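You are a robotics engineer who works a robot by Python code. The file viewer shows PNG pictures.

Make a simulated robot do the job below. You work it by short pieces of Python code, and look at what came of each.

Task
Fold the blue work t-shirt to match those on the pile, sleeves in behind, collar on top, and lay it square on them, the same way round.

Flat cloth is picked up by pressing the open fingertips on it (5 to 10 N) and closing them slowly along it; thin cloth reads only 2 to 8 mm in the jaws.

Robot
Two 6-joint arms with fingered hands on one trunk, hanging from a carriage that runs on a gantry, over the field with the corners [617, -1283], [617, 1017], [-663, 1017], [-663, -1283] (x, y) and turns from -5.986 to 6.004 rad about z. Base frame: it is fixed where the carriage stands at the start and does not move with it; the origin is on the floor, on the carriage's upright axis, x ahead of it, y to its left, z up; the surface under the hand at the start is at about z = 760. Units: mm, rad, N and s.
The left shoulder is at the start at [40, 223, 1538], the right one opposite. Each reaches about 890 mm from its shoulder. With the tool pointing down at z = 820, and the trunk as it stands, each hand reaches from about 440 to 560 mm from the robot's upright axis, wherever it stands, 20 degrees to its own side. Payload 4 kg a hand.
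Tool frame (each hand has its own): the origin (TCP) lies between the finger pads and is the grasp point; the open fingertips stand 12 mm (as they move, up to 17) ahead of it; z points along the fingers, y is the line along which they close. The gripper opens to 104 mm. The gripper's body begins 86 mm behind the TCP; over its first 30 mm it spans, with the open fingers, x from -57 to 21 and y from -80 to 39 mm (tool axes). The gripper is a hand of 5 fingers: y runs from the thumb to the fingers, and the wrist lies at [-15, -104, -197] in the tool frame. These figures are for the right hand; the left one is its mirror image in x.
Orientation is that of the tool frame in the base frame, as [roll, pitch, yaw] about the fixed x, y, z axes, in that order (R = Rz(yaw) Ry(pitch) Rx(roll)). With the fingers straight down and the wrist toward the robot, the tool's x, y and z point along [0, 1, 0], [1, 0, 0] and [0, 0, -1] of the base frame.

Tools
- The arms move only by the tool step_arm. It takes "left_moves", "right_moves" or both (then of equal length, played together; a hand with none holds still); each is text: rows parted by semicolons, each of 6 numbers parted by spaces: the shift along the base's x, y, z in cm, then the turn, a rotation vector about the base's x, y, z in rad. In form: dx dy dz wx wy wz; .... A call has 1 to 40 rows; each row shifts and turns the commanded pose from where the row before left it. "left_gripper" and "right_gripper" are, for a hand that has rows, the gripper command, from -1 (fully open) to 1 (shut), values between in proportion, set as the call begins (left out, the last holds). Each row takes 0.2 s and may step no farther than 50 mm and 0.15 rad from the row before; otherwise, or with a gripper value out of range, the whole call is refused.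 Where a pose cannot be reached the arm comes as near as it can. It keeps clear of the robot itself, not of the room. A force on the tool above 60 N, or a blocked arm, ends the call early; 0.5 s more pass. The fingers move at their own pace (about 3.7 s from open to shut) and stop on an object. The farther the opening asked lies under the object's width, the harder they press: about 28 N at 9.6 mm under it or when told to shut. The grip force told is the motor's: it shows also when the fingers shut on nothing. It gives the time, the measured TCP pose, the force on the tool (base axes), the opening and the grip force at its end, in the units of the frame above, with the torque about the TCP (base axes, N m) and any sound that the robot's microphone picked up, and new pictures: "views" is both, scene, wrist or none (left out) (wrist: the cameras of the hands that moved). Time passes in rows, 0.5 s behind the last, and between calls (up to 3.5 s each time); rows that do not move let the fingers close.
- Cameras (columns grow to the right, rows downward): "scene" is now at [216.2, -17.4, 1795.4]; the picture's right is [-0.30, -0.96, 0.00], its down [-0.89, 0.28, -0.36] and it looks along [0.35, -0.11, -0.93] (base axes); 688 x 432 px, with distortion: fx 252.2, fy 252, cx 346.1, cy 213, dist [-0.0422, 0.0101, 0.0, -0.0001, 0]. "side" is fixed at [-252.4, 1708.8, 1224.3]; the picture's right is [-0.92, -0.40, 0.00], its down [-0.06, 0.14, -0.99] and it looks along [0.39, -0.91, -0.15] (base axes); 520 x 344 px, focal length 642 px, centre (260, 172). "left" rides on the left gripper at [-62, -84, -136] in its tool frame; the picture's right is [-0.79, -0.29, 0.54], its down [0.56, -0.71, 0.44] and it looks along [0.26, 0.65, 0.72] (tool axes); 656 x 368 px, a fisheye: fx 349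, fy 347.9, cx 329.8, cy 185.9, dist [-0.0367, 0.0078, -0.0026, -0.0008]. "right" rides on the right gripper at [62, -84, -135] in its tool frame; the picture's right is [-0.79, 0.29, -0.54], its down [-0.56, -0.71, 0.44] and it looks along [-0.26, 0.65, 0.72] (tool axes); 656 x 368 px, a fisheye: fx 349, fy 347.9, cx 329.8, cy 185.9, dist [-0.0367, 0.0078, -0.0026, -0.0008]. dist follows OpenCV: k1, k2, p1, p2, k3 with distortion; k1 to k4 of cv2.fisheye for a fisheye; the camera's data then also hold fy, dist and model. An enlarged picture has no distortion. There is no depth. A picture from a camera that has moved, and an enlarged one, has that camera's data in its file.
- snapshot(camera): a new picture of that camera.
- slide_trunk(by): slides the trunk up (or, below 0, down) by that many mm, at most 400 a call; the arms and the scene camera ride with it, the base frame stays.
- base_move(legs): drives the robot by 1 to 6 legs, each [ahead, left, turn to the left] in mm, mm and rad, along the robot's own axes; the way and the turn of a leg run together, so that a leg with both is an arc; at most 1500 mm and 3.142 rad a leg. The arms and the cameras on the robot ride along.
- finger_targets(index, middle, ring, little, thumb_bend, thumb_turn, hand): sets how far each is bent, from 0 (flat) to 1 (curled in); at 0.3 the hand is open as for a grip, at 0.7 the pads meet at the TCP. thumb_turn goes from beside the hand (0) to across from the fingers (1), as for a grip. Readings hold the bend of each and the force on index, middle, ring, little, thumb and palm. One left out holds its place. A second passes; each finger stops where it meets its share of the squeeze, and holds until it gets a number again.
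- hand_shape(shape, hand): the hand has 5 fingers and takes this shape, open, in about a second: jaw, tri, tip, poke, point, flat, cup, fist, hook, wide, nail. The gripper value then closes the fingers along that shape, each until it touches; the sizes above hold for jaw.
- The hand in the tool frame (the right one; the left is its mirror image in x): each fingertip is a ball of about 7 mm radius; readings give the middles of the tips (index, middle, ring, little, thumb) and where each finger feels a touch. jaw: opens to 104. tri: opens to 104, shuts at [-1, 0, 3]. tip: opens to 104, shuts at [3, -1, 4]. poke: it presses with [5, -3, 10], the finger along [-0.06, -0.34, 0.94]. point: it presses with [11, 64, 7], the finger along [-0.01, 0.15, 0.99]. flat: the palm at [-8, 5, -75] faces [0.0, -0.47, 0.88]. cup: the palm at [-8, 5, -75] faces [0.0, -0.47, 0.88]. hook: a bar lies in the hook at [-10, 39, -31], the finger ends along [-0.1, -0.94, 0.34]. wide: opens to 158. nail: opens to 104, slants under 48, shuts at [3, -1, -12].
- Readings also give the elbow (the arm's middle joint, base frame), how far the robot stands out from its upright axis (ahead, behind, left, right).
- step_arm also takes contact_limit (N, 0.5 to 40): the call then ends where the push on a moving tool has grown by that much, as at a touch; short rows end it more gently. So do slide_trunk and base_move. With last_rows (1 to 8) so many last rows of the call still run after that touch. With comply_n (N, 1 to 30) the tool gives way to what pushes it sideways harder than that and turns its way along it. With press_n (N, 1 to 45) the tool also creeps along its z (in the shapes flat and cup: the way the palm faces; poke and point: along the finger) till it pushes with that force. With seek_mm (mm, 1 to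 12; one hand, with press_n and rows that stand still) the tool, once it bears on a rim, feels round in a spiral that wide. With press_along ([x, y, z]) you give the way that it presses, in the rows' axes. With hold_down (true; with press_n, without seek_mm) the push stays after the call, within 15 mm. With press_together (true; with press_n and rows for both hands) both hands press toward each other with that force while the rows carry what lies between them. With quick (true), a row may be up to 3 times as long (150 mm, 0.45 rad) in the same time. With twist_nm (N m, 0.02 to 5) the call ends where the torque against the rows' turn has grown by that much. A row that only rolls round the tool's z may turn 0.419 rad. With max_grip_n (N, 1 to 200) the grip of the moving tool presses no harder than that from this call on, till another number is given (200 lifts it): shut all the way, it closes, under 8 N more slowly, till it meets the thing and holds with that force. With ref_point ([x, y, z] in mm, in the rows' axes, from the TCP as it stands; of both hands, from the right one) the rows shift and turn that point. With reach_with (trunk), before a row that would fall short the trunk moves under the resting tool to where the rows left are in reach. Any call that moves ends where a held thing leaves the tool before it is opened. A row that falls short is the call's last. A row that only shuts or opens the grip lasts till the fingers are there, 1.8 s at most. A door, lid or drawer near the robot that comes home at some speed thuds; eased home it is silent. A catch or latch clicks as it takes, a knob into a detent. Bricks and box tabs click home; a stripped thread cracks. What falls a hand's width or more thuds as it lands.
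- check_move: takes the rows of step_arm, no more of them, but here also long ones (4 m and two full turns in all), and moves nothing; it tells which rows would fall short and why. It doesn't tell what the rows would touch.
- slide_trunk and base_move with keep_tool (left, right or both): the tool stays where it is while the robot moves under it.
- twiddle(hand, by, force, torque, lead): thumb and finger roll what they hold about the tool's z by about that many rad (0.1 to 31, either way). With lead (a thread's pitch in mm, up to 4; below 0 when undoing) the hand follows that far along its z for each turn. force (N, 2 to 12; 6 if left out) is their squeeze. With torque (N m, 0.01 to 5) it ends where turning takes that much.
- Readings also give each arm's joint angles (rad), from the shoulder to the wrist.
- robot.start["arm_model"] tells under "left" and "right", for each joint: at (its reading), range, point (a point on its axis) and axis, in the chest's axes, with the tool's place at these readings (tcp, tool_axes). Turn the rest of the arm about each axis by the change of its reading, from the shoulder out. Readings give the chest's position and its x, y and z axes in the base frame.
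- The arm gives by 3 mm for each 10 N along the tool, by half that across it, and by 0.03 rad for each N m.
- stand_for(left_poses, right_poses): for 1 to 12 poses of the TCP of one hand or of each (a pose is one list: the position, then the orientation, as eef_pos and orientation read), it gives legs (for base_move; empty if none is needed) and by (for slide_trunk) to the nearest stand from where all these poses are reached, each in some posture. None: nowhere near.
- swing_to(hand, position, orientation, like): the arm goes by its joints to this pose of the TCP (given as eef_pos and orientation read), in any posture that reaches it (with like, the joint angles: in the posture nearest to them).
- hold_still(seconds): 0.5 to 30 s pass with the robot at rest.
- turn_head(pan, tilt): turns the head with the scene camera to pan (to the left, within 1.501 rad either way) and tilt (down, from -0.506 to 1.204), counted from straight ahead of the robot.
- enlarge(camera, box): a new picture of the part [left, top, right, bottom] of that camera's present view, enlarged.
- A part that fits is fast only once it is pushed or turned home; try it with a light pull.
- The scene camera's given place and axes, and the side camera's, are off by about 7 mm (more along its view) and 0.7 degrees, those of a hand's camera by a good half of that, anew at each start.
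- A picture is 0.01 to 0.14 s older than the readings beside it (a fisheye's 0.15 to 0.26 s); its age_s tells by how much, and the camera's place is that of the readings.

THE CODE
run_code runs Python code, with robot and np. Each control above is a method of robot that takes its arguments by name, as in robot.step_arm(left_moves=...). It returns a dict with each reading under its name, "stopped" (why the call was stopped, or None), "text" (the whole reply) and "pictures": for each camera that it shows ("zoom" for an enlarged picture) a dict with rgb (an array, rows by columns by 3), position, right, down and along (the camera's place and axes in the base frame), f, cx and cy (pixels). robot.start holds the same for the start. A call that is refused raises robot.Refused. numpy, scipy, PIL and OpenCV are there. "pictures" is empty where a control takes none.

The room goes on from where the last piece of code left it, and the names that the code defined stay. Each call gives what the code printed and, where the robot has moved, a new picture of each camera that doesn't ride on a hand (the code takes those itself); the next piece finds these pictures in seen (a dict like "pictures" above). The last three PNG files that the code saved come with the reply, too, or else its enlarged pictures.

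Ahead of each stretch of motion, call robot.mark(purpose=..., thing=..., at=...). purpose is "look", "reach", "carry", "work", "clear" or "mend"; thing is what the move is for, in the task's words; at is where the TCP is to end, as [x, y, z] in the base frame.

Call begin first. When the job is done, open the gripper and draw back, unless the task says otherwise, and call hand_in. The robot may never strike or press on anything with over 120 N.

Request:
begin()

```text
The code runs in /workdir/runs/start0.
time: 0.0
left_eef_pos: [606.9, 139.4, 952.7]
left_orientation: [-3.142, 0.0, 1.571]
left_ft_force: [0.0, 0.0, 0.0]
left_wrist_torque: [0.0, 0.0, 0.0]
left_gripper_width: 103.6
left_grip_force: 0.0
left_shape: jaw
left_bend: [0.3, 0.3, 0.3, 0.3, 0.3, 0.98]
left_finger forces: [0.0, 0.0, 0.0, 0.1, 0.1, 0.1]
left_fingertips: [[-10.9, 58.2, 3.5], [9.5, 58.0, 3.2], [31.8, 59.0, -0.3], [55.4, 54.7, -18.1], [-0.9, -59.1, 1.8]]
left_joint angles: [0.414, -0.234, 0.0, 0.901, -0.36, -0.695, 0.227]
left_elbow: [202.0, 143.0, 1244.0]
right_eef_pos: [432.1, -333.2, 990.2]
right_orientation: [-3.14, -0.002, 1.571]
right_ft_force: [0.0, 0.0, 0.0]
right_wrist_torque: [0.0, 0.0, 0.0]
right_gripper_width: 103.7
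right_grip_force: 0.1
right_shape: jaw
right_bend: [0.3, 0.3, 0.3, 0.3, 0.3, 0.98]
right_finger forces: [0.0, 0.1, 0.1, 0.1, 0.1, 0.0]
right_fingertips: [[10.7, 57.7, 3.2], [-10.8, 58.7, 4.5], [-31.8, 59.6, 0.0], [-55.2, 55.3, -17.7], [-0.2, -58.6, 2.3]]
right_joint angles: [-0.162, 0.206, 0.0, 1.785, 0.173, -0.974, 0.052]
right_elbow: [15.0, -293.0, 1201.0]
trunk travel left (down, up): [-711.0, 89.0]
robot x, y, heading: [1.5, -3.7, -0.001]
stands out: [680.0, 90.0, 290.0, 400.0]
chest position: [-0.0, 0.0, 1537.9]
chest axes: [[1.0, 0.0, 0.0], [0.0, 1.0, 0.0], [0.0, 0.0, 1.0]]
head pan, tilt: [-0.3, 1.201]
at 0 s; pictures: scene, side
```

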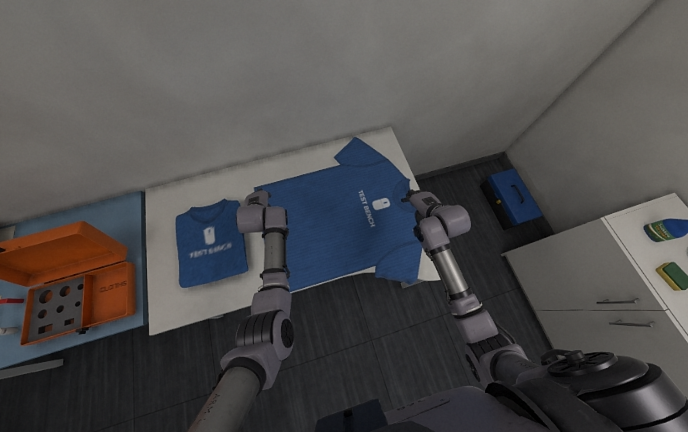

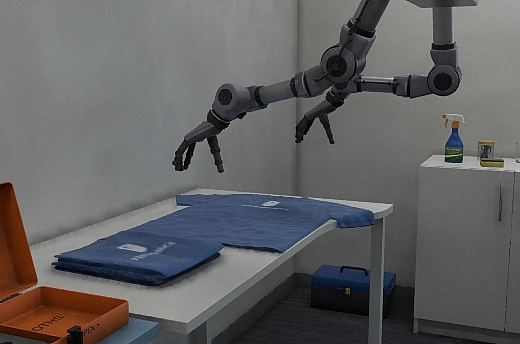

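```python
import numpy as np, cv2
from PIL import Image
print(robot.start.keys())
print(robot.start['arm_model'])
for k,v in robot.start['pictures'].items():
    print(k,{a:(b if a!='rgb' else b.shape) for a,b in v.items()})
z1=robot.enlarge(camera='scene',box=[130,110,460,340])
z2=robot.enlarge(camera='scene',box=[160,185,270,300])
z3=robot.enlarge(camera='side',box=[20,160,400,330])
for i,z in enumerate([z1,z2,z3]):
    p=z['pictures']['zoom']
    print({a:(b if a!='rgb' else b.shape) for a,b in p.items()})
    Image.fromarray(p['rgb']).save(f'z{i}.png')
```

```text
dict_keys(['stopped', 'text', 'time', 'left_eef_pos', 'left_orientation', 'left_ft_force', 'left_wrist_torque', 'left_gripper_width', 'left_grip_force', 'left_shape', 'left_bend', 'left_finger forces', 'left_fingertips', 'left_joint angles', 'left_elbow', 'right_eef_pos', 'right_orientation', 'right_ft_force', 'right_wrist_torque', 'right_gripper_width', 'right_grip_force', 'right_shape', 'right_bend', 'right_finger forces', 'right_fingertips', 'right_joint angles', 'right_elbow', 'trunk travel left (down, up)', 'robot x, y, heading', 'stands out', 'chest position', 'chest axes', 'head pan, tilt', 'pictures', 'arm_model'])
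{'left': {'at': [0.41417, -0.2337, 0.0, 0.90094, -0.35919, -0.69551, 0.22619], 'range': [[-1.15192, 2.96706], [-0.40143, 2.56563], [0.0, 0.0], [0.03491, 2.51327], [-2.86234, 2.86234], [-2.00713, 2.00713], [-3.00197, 3.00197]], 'point': [[40.0, 152.4, 0.0], [40.0, 223.0, 0.0], [80.4, 199.1, -91.9], [202.4, 143.3, -294.3], [289.5, 123.6, -346.4], [502.5, 154.4, -387.9], [535.6, 154.4, -431.8]], 'axis': [[0.0, -1.0, 0.0], [0.9155, 0.0, 0.4024], [0.0, 0.0, 0.0], [-0.0932, -0.9728, 0.2119], [-0.9607, 0.1437, 0.2374], [-0.1791, -0.9745, -0.1348], [-0.6017, 0.0001, 0.7987]], 'slides': [False, False, False, False, False, False, False], 'tcp': [606.9, 139.4, -585.1], 'tool_axes': [[0.0, 1.0, -0.0001], [1.0, 0.0, -0.0001], [-0.0001, -0.0001, -1.0]]}, 'right': {'at': [-0.16266, 0.20577, 0.0, 1.7853, 0.17244, -0.97389, 0.05271], 'range': [[-1.15192, 2.96706], [-0.40143, 2.56563], [0.0, 0.0], [0.03491, 2.51327], [-2.86234, 2.86234], [-2.00713, 2.00713], [-3.00197, 3.00197]], 'point': [[40.0, -152.3, 0.0], [40.0, -223.0, 0.0], [23.6, -244.1, -99.7], [15.3, -293.3, -337.3], [115.6, -295.1, -362.2], [327.8, -348.4, -350.4], [360.9, -348.4, -394.3]], 'axis': [[0.0, -1.0, 0.0], [-0.9868, 0.0, 0.162], [0.0, 0.0, 0.0], [0.0331, -0.9789, 0.2016], [0.9979, 0.0435, 0.0474], [0.0421, -0.9986, 0.0307], [0.6011, 0.0007, -0.7992]], 'slides': [False, False, False, False, False, False, False], 'tcp': [432.1, -333.2, -547.7], 'tool_axes': [[0.0, 1.0, 0.0009], [1.0, 0.0, -0.0009], [-0.0009, 0.0009, -1.0]]}}
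scene {'position': array([ 216.2,  -17.4, 1795.4]), 'right': array([-0.2951, -0.9555,  0.    ]), 'down': array([-0.8905,  0.275 , -0.3624]), 'along': array([ 0.3462, -0.1069, -0.932 ]), 'f': 252.2, 'cx': 346.1, 'cy': 213.0, 'fy': 252.0, 'dist': array([-0.0422,  0.0101,  0.    , -0.0001,  0.    ]), 'model': 'radial', 'age_s': 0.033, 'rgb': (432, 688, 3)}
right {'position': array([ 347.2, -272.9, 1124.6]), 'right': array([ 0.2886, -0.7895,  0.5418]), 'down': array([-0.706 , -0.5576, -0.4365]), 'along': array([ 0.6467, -0.2566, -0.7182]), 'f': 349.0, 'cx': 329.8, 'cy': 185.9, 'fy': 347.9, 'dist': array([-0.0367,  0.0078, -0.0026, -0.0008]), 'model': 'fisheye', 'age_s': 0.212, 'rgb': (368, 656, 3)}
left {'position': array([ 523.2,   77.7, 1088. ]), 'right': array([-0.2883, -0.7886, -0.543 ]), 'down': array([-0.7056,  0.5583, -0.4364]), 'along': array([ 0.6473,  0.2574, -0.7174]), 'f': 349.0, 'cx': 329.8, 'cy': 185.9, 'fy': 347.9, 'dist': array([-0.0367,  0.0078, -0.0026, -0.0008]), 'model': 'fisheye', 'age_s': 0.197, 'rgb': (368, 656, 3)}
side {'position': array([-252.4, 1708.8, 1224.3]), 'right': array([-0.9173, -0.3982,  0.    ]), 'down': array([-0.061 ,  0.1404, -0.9882]), 'along': array([ 0.3935, -0.9065, -0.1531]), 'f': 641.9, 'cx': 260.0, 'cy': 172.0, 'age_s': 0.075, 'rgb': (344, 520, 3)}
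{'position': array([ 216.2,  -17.4, 1795.4]), 'right': array([-0.2951, -0.9555,  0.    ]), 'down': array([-0.8905,  0.275 , -0.3624]), 'along': array([ 0.3462, -0.1069, -0.932 ]), 'f': 459.3, 'cx': 441.8, 'cy': 193.6, 'age_s': 0.033, 'rgb': (433, 688, 3)}
{'position': array([ 216.2,  -17.4, 1795.4]), 'right': array([-0.2951, -0.9555,  0.    ]), 'down': array([-0.8905,  0.275 , -0.3624]), 'along': array([ 0.3462, -0.1069, -0.932 ]), 'f': 927.1, 'cx': 835.0, 'cy': 105.1, 'age_s': 0.033, 'rgb': (433, 688, 3)}
{'position': array([-252.4, 1708.8, 1224.3]), 'right': array([-0.9173, -0.3982,  0.    ]), 'down': array([-0.061 ,  0.1404, -0.9882]), 'along': array([ 0.3935, -0.9065, -0.1531]), 'f': 878.4, 'cx': 328.4, 'cy': 108.6, 'age_s': 0.075, 'rgb': (344, 520, 3)}
at 0 s; pictures: z0.png, z1.png, z2.png
```

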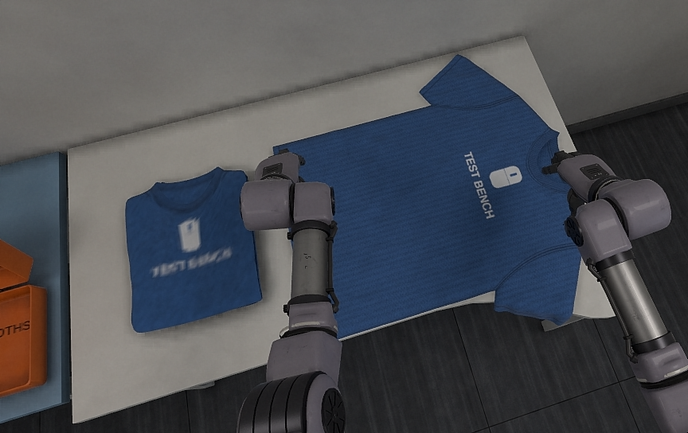

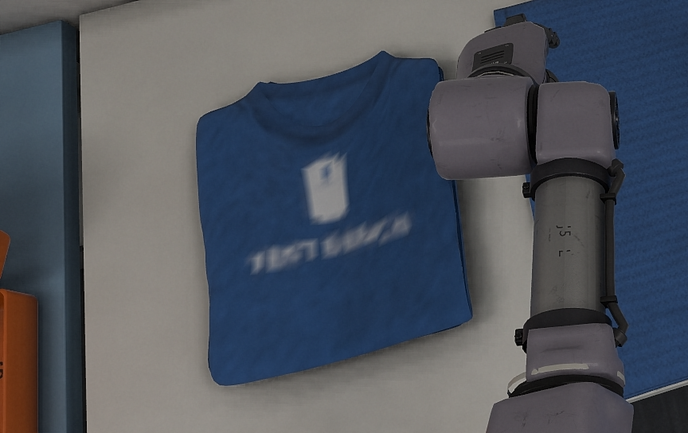

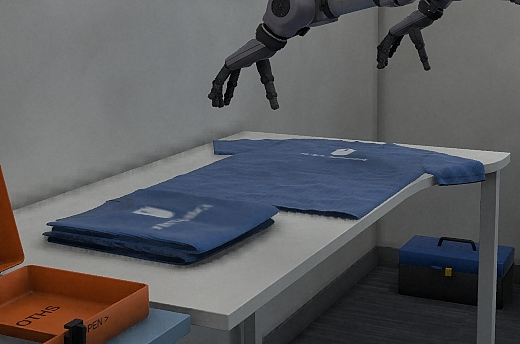

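```python
from PIL import ImageDraw
def proj(p,P):
    P=np.asarray(P,float); d=P-p['position']
    x=d@p['right']; y=d@p['down']; z=d@p['along']
    a=x/z;b=y/z
    fy=p.get('fy',p['f'])
    if 'dist' in p:
        D=p['dist']
        if p.get('model')=='fisheye':
            r=np.hypot(x,y); th=np.arctan2(r,z)
            td=th*(1+D[0]*th**2+D[1]*th**4+D[2]*th**6+D[3]*th**8)
            a=x/np.maximum(r,1e-9)*td; b=y/np.maximum(r,1e-9)*td
        else:
            r2=a*a+b*b; k=1+D[0]*r2+D[1]*r2**2+D[4]*r2**3
            a,b=a*k+2*D[2]*a*b+D[3]*(r2+2*a*a), b*k+D[2]*(r2+2*b*b)+2*D[3]*a*b
    return np.stack([p['cx']+p['f']*a,p['cy']+fy*b],-1)
def ray(p,u,v):
    fy=p.get('fy',p['f'])
    a=(u-p['cx'])/p['f']; b=(v-p['cy'])/fy
    if 'dist' in p:
        K=np.array([[p['f'],0,p['cx']],[0,fy,p['cy']],[0,0,1]])
        pt=np.array([[[u,v]]],float)
        if p.get('model')=='fisheye':
            a,b=cv2.fisheye.undistortPoints(pt,K,np.array(p['dist'],float)).ravel()
        else:
            a,b=cv2.undistortPoints(pt,K,np.array(p['dist'],float)).ravel()
    d=p['along']+a*p['right']+b*p['down']
    return d/np.linalg.norm(d)
def bp(p,u,v,z=760):
    d=ray(p,u,v); t=(z-p['position'][2])/d[2]
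    return p['position']+t*d
def ortho(ps,xr=(250,950),yr=(-550,850),z=760,s=1.0,grid=True,name=None,gain=1.5,step=100):
    if isinstance(ps,dict): ps=[ps]
    W=int((yr[1]-yr[0])*s);H=int((xr[1]-xr[0])*s)
    Y,X=np.meshgrid(yr[1]-np.arange(W)/s,xr[1]-np.arange(H)/s)
    P=np.stack([X,Y,np.full_like(X,z)],-1)
    out=np.zeros((H,W,3),np.uint8)
    for p in ps:
        uv=proj(p,P).astype(np.float32)
        h,w=p['rgb'].shape[:2]
        m=(uv[...,0]>=0)&(uv[...,0]<w-1)&(uv[...,1]>=0)&(uv[...,1]<h-1)&(((P-p['position'])@p['along'])>0)
        im=cv2.remap(p['rgb'],uv[...,0],uv[...,1],cv2.INTER_CUBIC)
        out[m]=im[m]
    out=np.clip(out.astype(float)*gain,0,255).astype(np.uint8)
    im=Image.fromarray(out); d=ImageDraw.Draw(im,'RGBA')
    if grid:
        for x in range(int(np.ceil(xr[0]/step))*step,int(xr[1])+1,step):
            r=(xr[1]-x)*s; d.line([(0,r),(W,r)],fill=(255,255,0,70)); d.text((2,r),str(x),fill=(255,255,0))
        for y in range(int(np.ceil(yr[0]/step))*step,int(yr[1])+1,step):
            c=(yr[1]-y)*s; d.line([(c,0),(c,H)],fill=(255,255,0,70)); d.text((c+2,2),str(y),fill=(255,255,0))
    if name: im.save(name)
    return im
def zoom(cam,box):
    return robot.enlarge(camera=cam,box=[int(b) for b in box])['pictures']['zoom']
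def scene_tiles(xr,yr,z=760,n=(2,3)):
    sc=robot.snapshot(camera='scene')['pictures']['scene']
    ps=[sc]
    xs=np.linspace(xr[0],xr[1],n[0]+1); ys=np.linspace(yr[0],yr[1],n[1]+1)
    for i in range(n[0]):
        for j in range(n[1]):
            uv=proj(sc,[[xs[i+a],ys[j+b],z] for a in (0,1) for b in (0,1)])
            lo=np.maximum(uv.min(0)-3,0); hi=np.minimum(uv.max(0)+3,[687,431])
            if (hi-lo).min()<10: continue
            ps.append(zoom('scene',[lo[0],lo[1],hi[0],hi[1]]))
    return ps
ps0=scene_tiles((250,950),(-550,850),n=(2,4))
ortho(ps0,name='o0.png')
Image.fromarray(robot.start['pictures']['left']['rgb']).save('l.png')
Image.fromarray(robot.start['pictures']['right']['rgb']).save('r.png')
```

```text
at 0 s; pictures: o0.png, l.png, r.png
```

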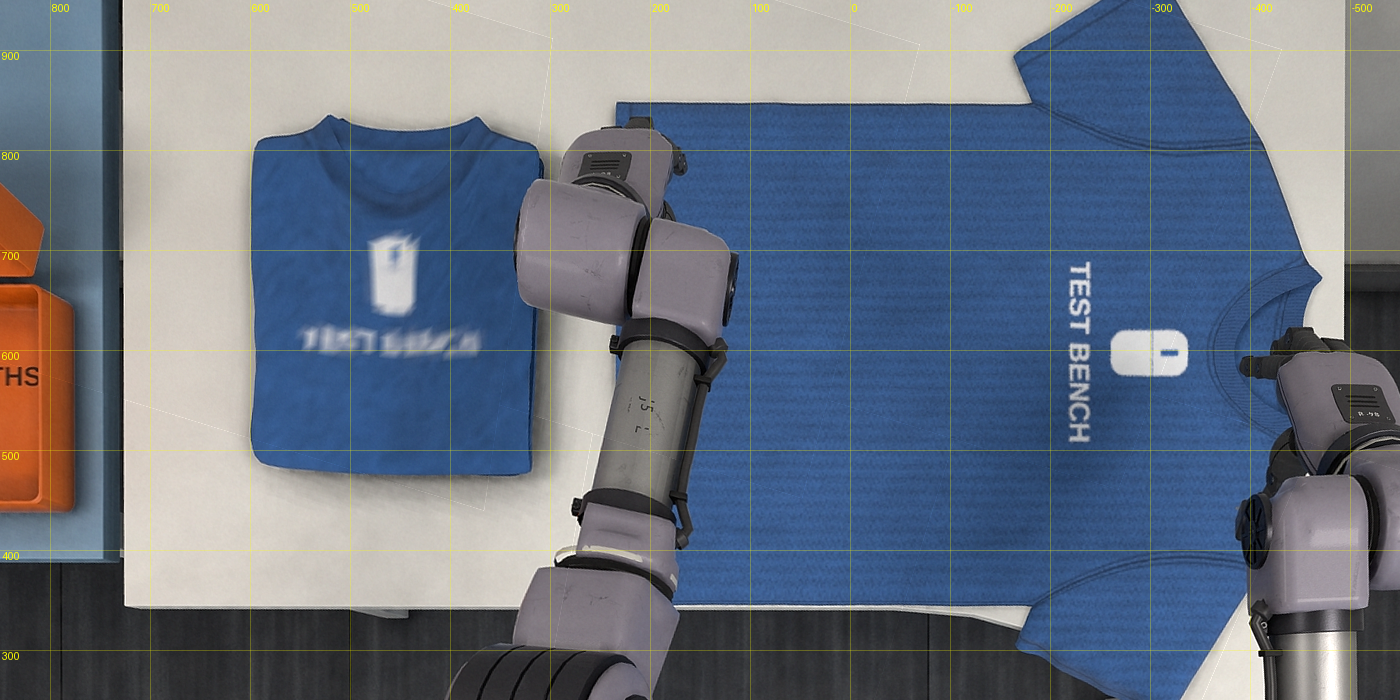

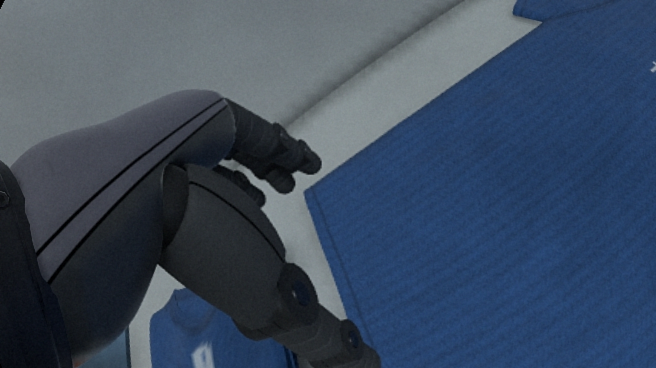

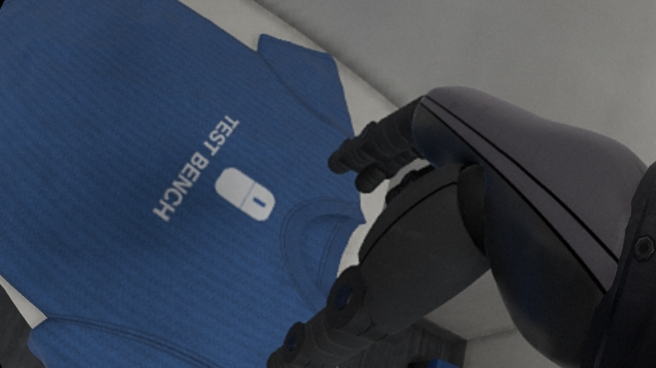

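```python
ps0=scene_tiles((150,1100),(-600,850),n=(3,4))
ortho(ps0,xr=(150,1100),yr=(-600,850),name='o0.png')
z=zoom('side',[40,220,240,300]); Image.fromarray(np.clip(z['rgb']*1.8,0,255).astype(np.uint8)).resize((1300,860),Image.BICUBIC).save('z1.png')
z=zoom('side',[230,180,400,270]); Image.fromarray(np.clip(z['rgb']*1.8,0,255).astype(np.uint8)).resize((1300,860),Image.BICUBIC).save('z2.png')
```

```text
at 0 s; pictures: o0.png, z1.png, z2.png
```

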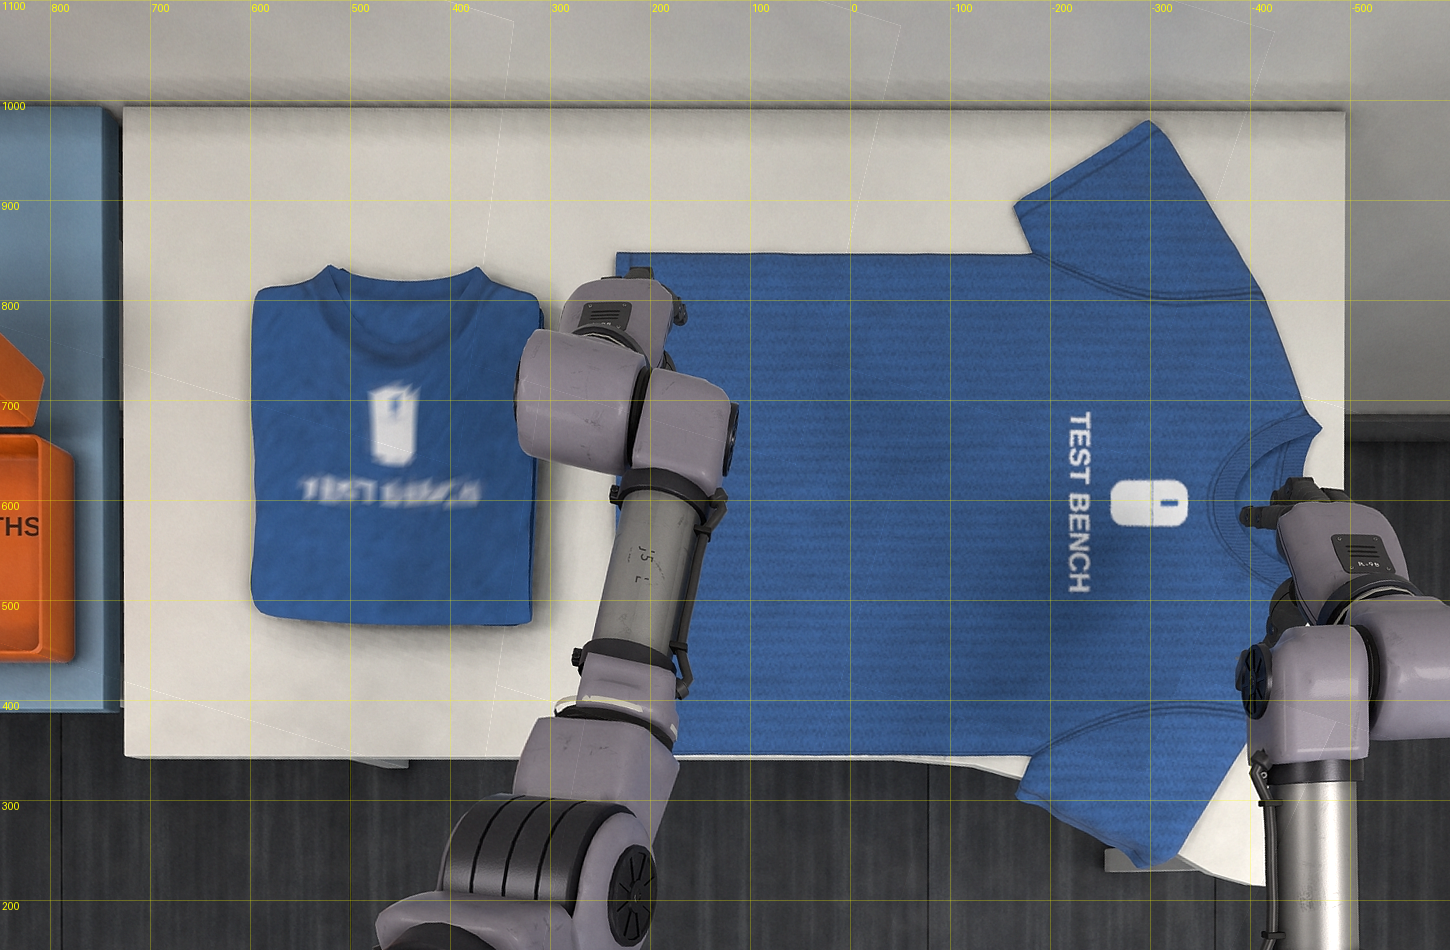

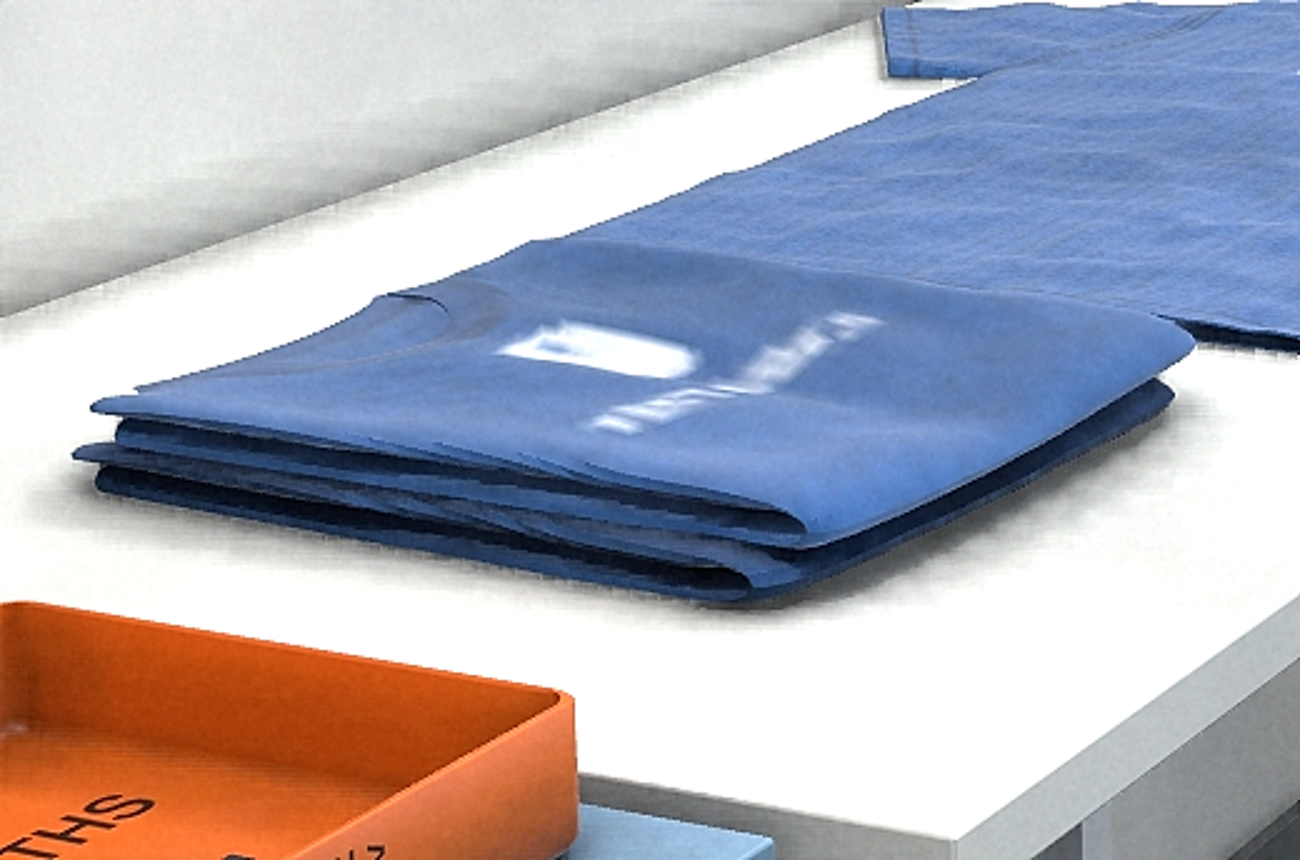

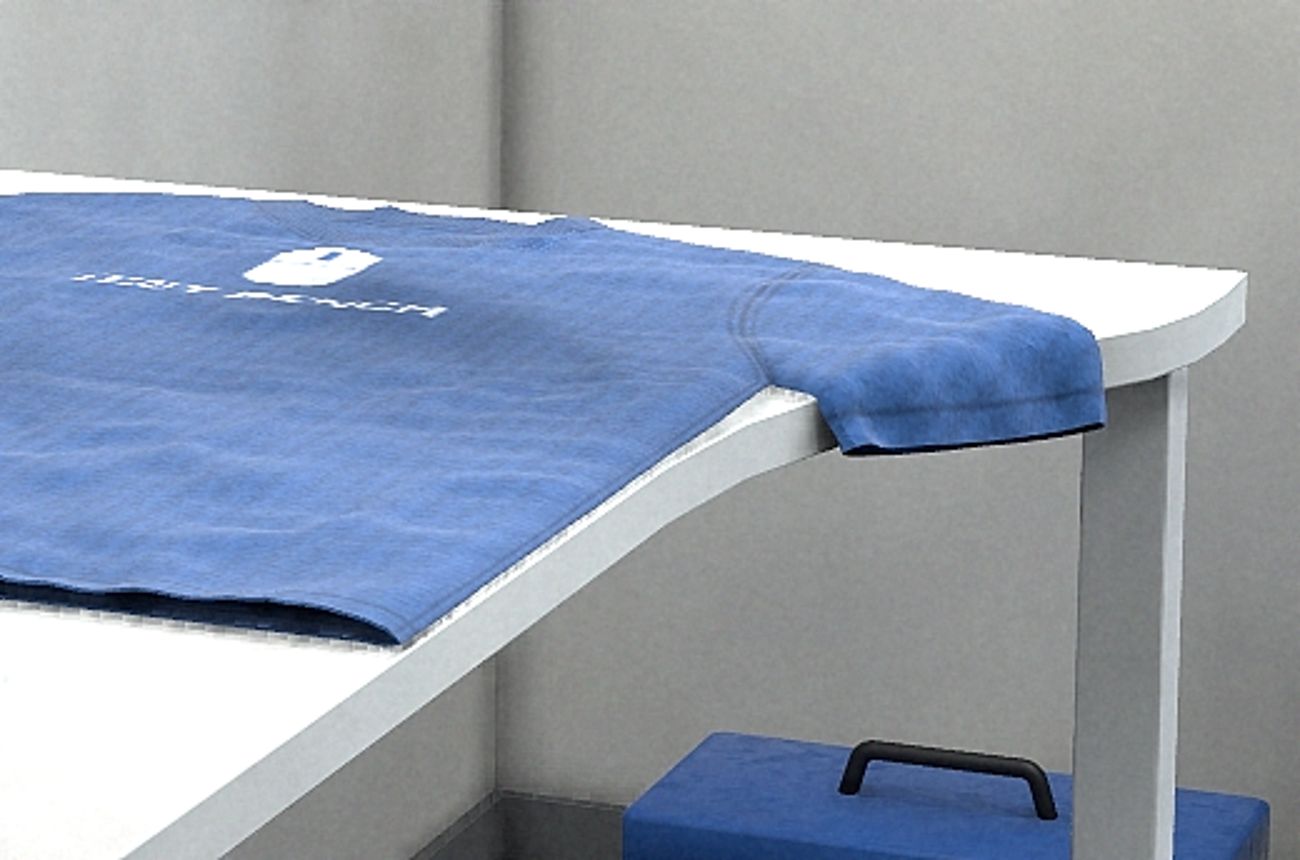

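```python
pl=robot.snapshot(camera='left')['pictures']['left']; pr=robot.snapshot(camera='right')['pictures']['right']
def tiles(cam,n=(2,3)):
    p=robot.snapshot(camera=cam)['pictures'][cam]
    h,w=p['rgb'].shape[:2]; out=[p]
    for i in range(n[0]):
        for j in range(n[1]):
            out.append(zoom(cam,[w*j/n[1],h*i/n[0],w*(j+1)/n[1],h*(i+1)/n[0]]))
    return out
tl0=tiles('left'); tr0=tiles('right')
ortho(tl0,xr=(300,1050),yr=(-550,750),name='ol.png',gain=1.8)
ortho(tr0,xr=(300,1050),yr=(-550,750),name='or.png',gain=1.8)
```

```text
at 0 s; pictures: ol.png, or.png
```

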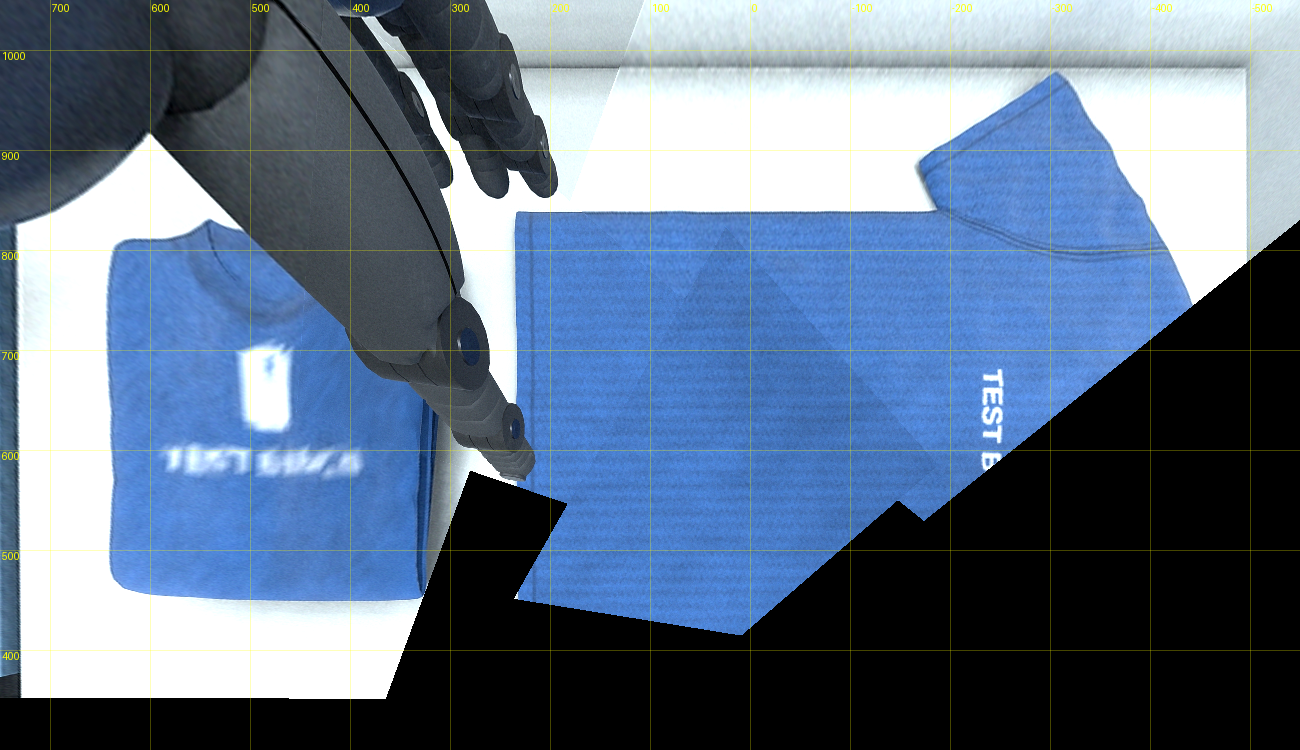

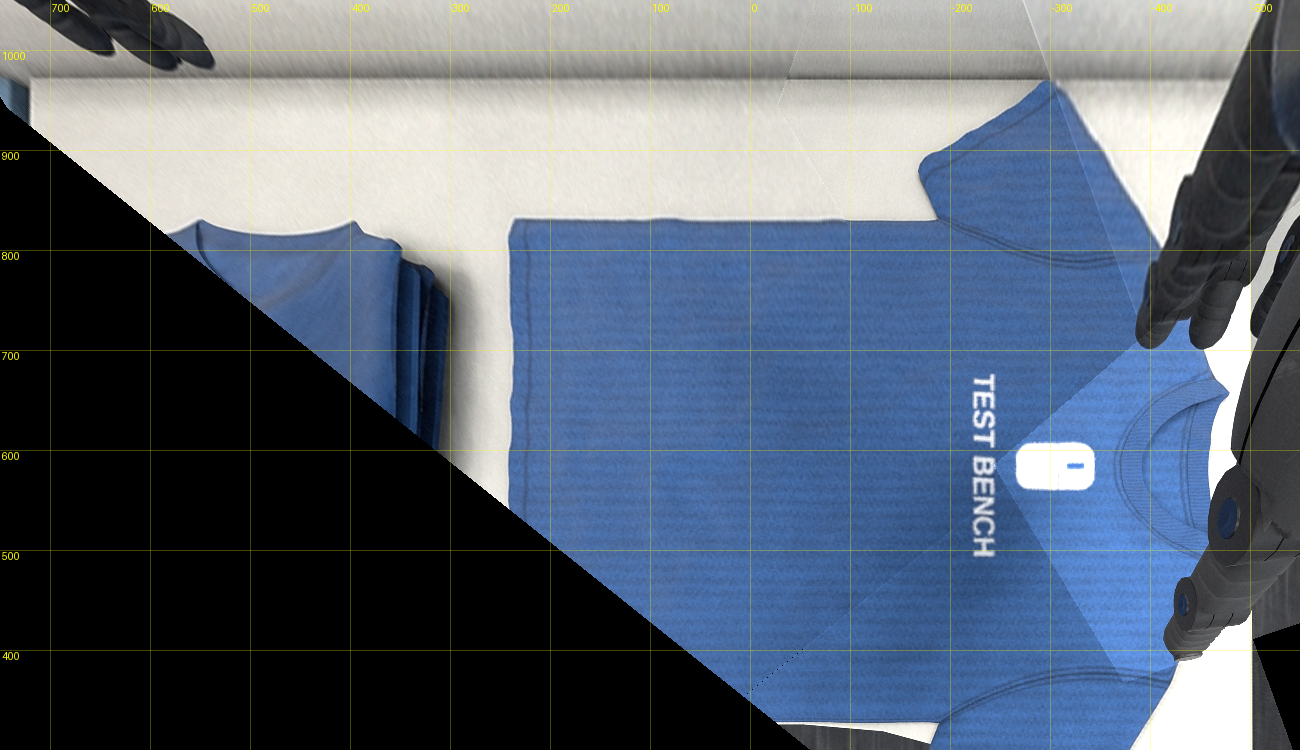

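```python
from scipy.optimize import least_squares
from scipy.spatial.transform import Rotation as Rot
sc0=ps0[0]
obs={ # ortho coordinates at z=760
 'scene':{'hem':(847,234),'fap':(847,-182),'fsl':(893,-163),'fst':(980,-298),'tfr':(988,-495),'nap':(345,-180),'logo':(597,-299),'col':(672,-472),'T':(688,-240),'H':(508,-239),'pc1':(835,520),'pc2':(833,373),'plogo':(676,457),'pnr':(477,319)},
 'left':{'hem':(838,234),'fap':(840,-188),'fsl':(889,-169),'fst':(978,-307),'tfr':(982,-496),'T':(681,-252),'pc1':(831,541),'plogo':(662,484)},
 'right':{'hem':(831,236),'fap':(829,-187),'fst':(970,-297),'logo':(584,-305),'col':(657,-479),'nap':(328,-190),'T':(676,-245),'H':(493,-244),'pc1':(830,549),'pc2':(829,396)}}
del obs['scene']['pnr']
cams={'scene':sc0,'left':tl0[0],'right':tr0[0]}
def corr(p,c):
    q=dict(p); A=np.stack([p['right'],p['down'],p['along']],1)
    q['position']=p['position']+A@c[:3]
    B=A@Rot.from_rotvec(c[3:]).as_matrix()
    q['right'],q['down'],q['along']=B.T
    return q
names=sorted({k for o in obs.values() for k in o})
px={c:{k:proj(cams[c],[*v,760]) for k,v in o.items()} for c,o in obs.items()}
def res(v):
    r=[];P=v[18:].reshape(-1,3)
    for i,c in enumerate(cams):
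        cc=v[6*i:6*i+6]; q=corr(cams[c],cc)
        for k,u in px[c].items(): r+=list((proj(q,P[names.index(k)])-u)/(0.3 if c=='scene' else 0.8))
        s=1 if c=='scene' else .55
        r+=list(cc[:3]/(5*s))+list(cc[3:]/(0.008*s))
    r.append((P[names.index('tfr')][2]-760)/3)
    for k in ['hem','fap','nap']: r.append((P[names.index(k)][2]-P[names.index('tfr')][2]-4)/3)
    return np.array(r)
v0=np.r_[np.zeros(18),np.array([[*obs['scene'][k],765] for k in names]).ravel()]
s=least_squares(res,v0,x_scale='jac')
np.set_printoptions(precision=3,suppress=True,linewidth=160)
CAL={c:s.x[6*i:6*i+6] for i,c in enumerate(cams)}
print(CAL,s.cost)
for k,P in zip(names,s.x[18:].reshape(-1,3)): print(k,P.round(1))
AM=robot.start['arm_model']
def fk(h,q,chest=(0,0,1537.9),head=0.0,full=False):
    m=AM[h]; R=np.eye(3); t=np.zeros(3); pts=[]
    for i in range(7):
        p=np.array(m['point'][i]); pts.append(R@p+t)
        a=np.array(m['axis'][i],float)
        if not a.any(): continue
        Ri=Rot.from_rotvec(a/np.linalg.norm(a)*(q[i]-m['at'][i])).as_matrix()
        t=t+R@(p-Ri@p); R=R@Ri
    H=Rot.from_euler('z',head).as_matrix()
    P=H@(R@np.array(m['tcp'])+t)+chest; A=H@R@np.array(m['tool_axes']).T
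    if full: return P,A,[H@x+chest for x in pts]
    return P,A
def ik(h,P,A,q0=None,chest=(0,0,1537.9),head=0.0):
    m=AM[h]; idx=[0,1,3,4,5,6]; q0=np.array(m['at'] if q0 is None else q0,float)
    rg=np.array(m['range'])[idx]
    def f(x):
        q=np.zeros(7);q[idx]=x; p,a=fk(h,q,chest,head)
        return np.r_[p-P,200*Rot.from_matrix(a@A.T).as_rotvec()]
    s=least_squares(f,np.clip(q0[idx],rg[:,0]+.051,rg[:,1]-.051),bounds=(rg[:,0]+.05,rg[:,1]-.05))
    q=np.zeros(7);q[idx]=s.x
    return q,np.linalg.norm(s.fun)
R0=np.array([[0,1,0],[1,0,0],[0,0,-1.]])
def ori(yaw=0,tilt=0,roll=0):
    # tilt>0: fingers point back toward the thumb side (the robot); yaw about base z
    return Rot.from_euler('z',yaw).as_matrix()@Rot.from_euler('x',roll).as_matrix()@Rot.from_euler('y',tilt).as_matrix()@R0
print(ori(0,.4)[:,2])
print(fk('left',AM['left']['at']))
```

```text
{'scene': array([ 5.17 ,  1.218, -4.098, -0.007,  0.003, -0.006]), 'left': array([ 1.99 ,  1.438, -0.647,  0.   ,  0.004,  0.001]), 'right': array([-0.579, -3.679,  1.229,  0.001,  0.002,  0.001])} 7.918351765610619
H [ 493.5 -243.1  770. ]
T [ 672.6 -243.9  769.1]
col [ 661.7 -478.   760.1]
fap [ 831.6 -186.1  763.4]
fsl [ 876.3 -165.8  766.4]
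fst [ 958.9 -296.9  770.4]
hem [827.8 227.7 766.1]
logo [ 582.9 -302.7  768.7]
nap [ 332.5 -188.1  762. ]
pc1 [804.8 501.6 783.2]
pc2 [804.5 358.8 782.1]
plogo [644.1 434.  796.6]
tfr [ 976.7 -498.2  759.8]
[-0.389  0.    -0.921]
(array([606.9, 139.4, 952.8]), array([[ 0.,  1., -0.],
       [ 1.,  0., -0.],
       [-0., -0., -1.]]))
at 0 s; pictures: none, as the robot has not moved
```

```python
def C(ps,cam): 
    return [corr(p,CAL[cam]) for p in ps] if isinstance(ps,list) else corr(ps,CAL[cam])
ortho(C(ps0,'scene'),xr=(420,860),yr=(250,620),z=792,s=2,name='a.png',step=50)
ortho(C(tl0,'left'),xr=(420,860),yr=(250,620),z=792,s=2,name='b.png',step=50)
im=Image.new('RGB',(1480,880)); im.paste(Image.open('a.png'),(0,0)); im.paste(Image.open('b.png'),(740,0)); im.save('pile.png')
ortho(C(tr0,'right'),xr=(200,1000),yr=(-550,300),z=767,s=1.3,name='sh.png',step=50)
# reach study
for bx,by,cz in [(0,0,1538),(100,-100,1538),(150,-100,1480),(100,-100,1420),(150,-100,1420),(200,-100,1420),(100,-100,1350)]:
    print('stand',bx,by,cz)
    for nm,x,z,t in [('far',720,770,0),('apex',490,1040,0),('lay',780,785,.45),('near',500,770,0),('apex2',740,1040,0),('lay2',490,785,-.4)]:
        o=[]
        for h,y in [('left',195),('right',-410)]:
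            q,e=ik(h,np.array([x,y,z]),ori(0,t),chest=(bx,by,cz)); o.append((round(e),q.round(2)[[0,1,3,4,5,6]].tolist()))
        print('  ',nm,o)
```

```text
stand 0 0 1538
   far [(146, [0.69, 0.01, 0.22, 2.32, 0.11, -2.32]), (165, [0.68, 0.17, 0.25, 0.88, -0.13, -0.87])]
   apex [(0, [0.03, -0.24, 1.75, -0.22, -1.13, -0.05]), (0, [0.01, 0.43, 1.7, 0.4, -1.05, 0.06])]
   lay [(207, [0.77, -0.1, 0.14, -0.27, -0.32, 0.3]), (223, [0.77, 0.12, 0.2, 0.1, -0.34, -0.13])]
   near [(13, [0.59, 0.0, 0.09, 1.86, 0.01, -1.86]), (34, [0.48, 0.23, 0.3, 1.06, -0.22, -1.01])]
   apex2 [(8, [1.01, -0.11, 0.15, -0.22, -0.5, 0.23]), (30, [1.0, 0.2, 0.24, 0.31, -0.54, -0.33])]
   lay2 [(11, [0.34, -0.12, 0.24, 0.22, 0.46, -0.27]), (33, [0.34, 0.36, 0.34, 2.44, -0.4, -2.28])]
stand 100 -100 1538
   far [(85, [0.62, 0.06, 0.21, 0.81, -0.09, -0.8]), (86, [0.62, 0.08, 0.22, 0.8, -0.1, -0.8])]
   apex [(0, [-0.28, 0.11, 2.06, 0.07, -1.13, 0.06]), (0, [-0.29, 0.18, 2.06, 0.12, -1.12, 0.09])]
   lay [(143, [0.72, 0.01, 0.18, -0.06, -0.39, 0.06]), (144, [0.71, 0.03, 0.18, -0.03, -0.39, 0.03])]
   near [(0, [0.05, 0.04, 0.81, 0.17, -0.22, -0.14]), (0, [0.06, 0.07, 0.81, 0.26, -0.23, -0.21])]
   apex2 [(0, [0.48, 0.05, 1.15, 0.06, -0.99, -0.02]), (0, [0.49, 0.08, 1.15, 0.09, -0.99, -0.04])]
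   lay2 [(0, [-0.01, 0.04, 0.61, -0.05, 0.45, 0.08]), (0, [0.0, 0.06, 0.57, -0.07, 0.47, 0.12])]
stand 150 -100 1480
   far [(11, [0.61, 0.04, 0.2, 0.26, -0.16, -0.26]), (13, [0.62, 0.06, 0.22, 0.36, -0.18, -0.35])]
   apex [(0, [-0.42, 0.17, 2.34, 0.08, -1.27, 0.12]), (0, [-0.44, 0.27, 2.33, 0.13, -1.24, 0.2])]
   lay [(76, [0.76, 0.02, 0.18, -0.02, -0.54, 0.02]), (78, [0.75, 0.04, 0.19, 0.0, -0.54, -0.01])]
   near [(0, [-0.24, 0.05, 1.33, 0.08, -0.44, -0.03]), (0, [-0.24, 0.09, 1.32, 0.13, -0.44, -0.05])]
   apex2 [(0, [0.34, 0.06, 1.56, 0.06, -1.25, -0.0]), (0, [0.34, 0.1, 1.55, 0.1, -1.25, -0.0])]
   lay2 [(0, [-0.35, 0.05, 1.2, -0.05, 0.19, 0.1]), (0, [-0.34, 0.08, 1.18, -0.07, 0.21, 0.15])]
stand 100 -100 1420
   far [(3, [0.72, 0.04, 0.2, 0.13, -0.28, -0.13]), (4, [0.73, 0.06, 0.21, 0.21, -0.29, -0.2])]
   apex [(0, [-0.17, 0.17, 2.36, 0.12, -1.54, 0.12]), (0, [-0.2, 0.28, 2.36, 0.19, -1.5, 0.2])]
   lay [(78, [0.86, 0.02, 0.18, -0.02, -0.62, 0.02]), (79, [0.86, 0.04, 0.19, -0.0, -0.62, -0.01])]
   near [(0, [-0.19, 0.06, 1.5, 0.07, -0.66, -0.01]), (0, [-0.19, 0.1, 1.49, 0.11, -0.66, -0.01])]
   apex2 [(0, [0.54, 0.06, 1.45, 0.06, -1.34, -0.01]), (0, [0.54, 0.1, 1.45, 0.1, -1.34, -0.01])]
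   lay2 [(0, [-0.35, 0.06, 1.48, 0.12, -0.09, -0.06]), (0, [-0.35, 0.1, 1.48, 0.19, -0.09, -0.09])]
stand 150 -100 1420
   far [(0, [0.37, 0.04, 0.83, 0.08, -0.55, -0.05]), (0, [0.38, 0.07, 0.82, 0.13, -0.55, -0.09])]
   apex [(8, [-0.32, 0.19, 2.46, 0.1, -1.5, 0.15]), (8, [-0.37, 0.35, 2.46, 0.18, -1.43, 0.27])]
   lay [(45, [0.84, 0.02, 0.19, 0.0, -0.69, -0.01]), (47, [0.84, 0.05, 0.19, 0.02, -0.69, -0.04])]
   near [(0, [-0.33, 0.07, 1.61, 0.06, -0.63, 0.0]), (0, [-0.33, 0.11, 1.6, 0.1, -0.63, 0.01])]
   apex2 [(0, [0.39, 0.07, 1.68, 0.07, -1.43, 0.01]), (0, [0.39, 0.12, 1.67, 0.11, -1.42, 0.01])]
   lay2 [(0, [-0.47, 0.07, 1.49, -0.16, 0.02, 0.23]), (0, [-0.47, 0.1, 1.55, 0.16, -0.03, -0.06])]
stand 200 -100 1420
   far [(0, [0.18, 0.05, 1.1, 0.07, -0.63, -0.04]), (0, [0.18, 0.08, 1.09, 0.12, -0.63, -0.06])]
   apex [(40, [-0.42, 0.11, 2.46, 0.01, -1.44, 0.09]), (13, [-1.1, 1.47, 2.46, -0.24, -0.84, 1.63])]
   lay [(15, [0.81, 0.03, 0.19, 0.03, -0.76, -0.04]), (16, [0.81, 0.05, 0.2, 0.05, -0.76, -0.07])]
   near [(0, [-0.46, 0.07, 1.69, 0.06, -0.58, 0.02]), (0, [-0.46, 0.12, 1.68, 0.1, -0.57, 0.02])]
   apex2 [(0, [0.26, 0.09, 1.88, 0.08, -1.49, 0.03]), (0, [0.26, 0.14, 1.87, 0.13, -1.48, 0.04])]
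   lay2 [(0, [-0.59, 0.07, 1.61, 0.14, 0.03, -0.07]), (0, [-0.59, 0.11, 1.6, 0.17, 0.04, -0.06])]
stand 100 -100 1350
   far [(0, [0.46, 0.04, 0.93, 0.06, -0.74, -0.04]), (0, [0.47, 0.07, 0.92, 0.1, -0.74, -0.06])]
   apex [(8, [0.01, 0.18, 2.46, 0.14, -1.84, 0.14]), (9, [-0.03, 0.32, 2.46, 0.25, -1.78, 0.25])]
   lay [(48, [0.96, 0.02, 0.19, -0.0, -0.79, -0.01]), (49, [0.96, 0.04, 0.19, 0.02, -0.79, -0.03])]
   near [(0, [-0.24, 0.08, 1.77, 0.06, -0.88, 0.02]), (0, [-0.24, 0.13, 1.77, 0.1, -0.88, 0.03])]
   apex2 [(0, [0.62, 0.06, 1.55, 0.06, -1.53, -0.0]), (0, [0.62, 0.1, 1.55, 0.1, -1.52, -0.0])]
   lay2 [(0, [-0.44, 0.08, 1.77, 0.02, -0.28, 0.05]), (0, [-0.44, 0.13, 1.76, 0.04, -0.27, 0.09])]
at 0 s; pictures: b.png, pile.png, sh.png
```

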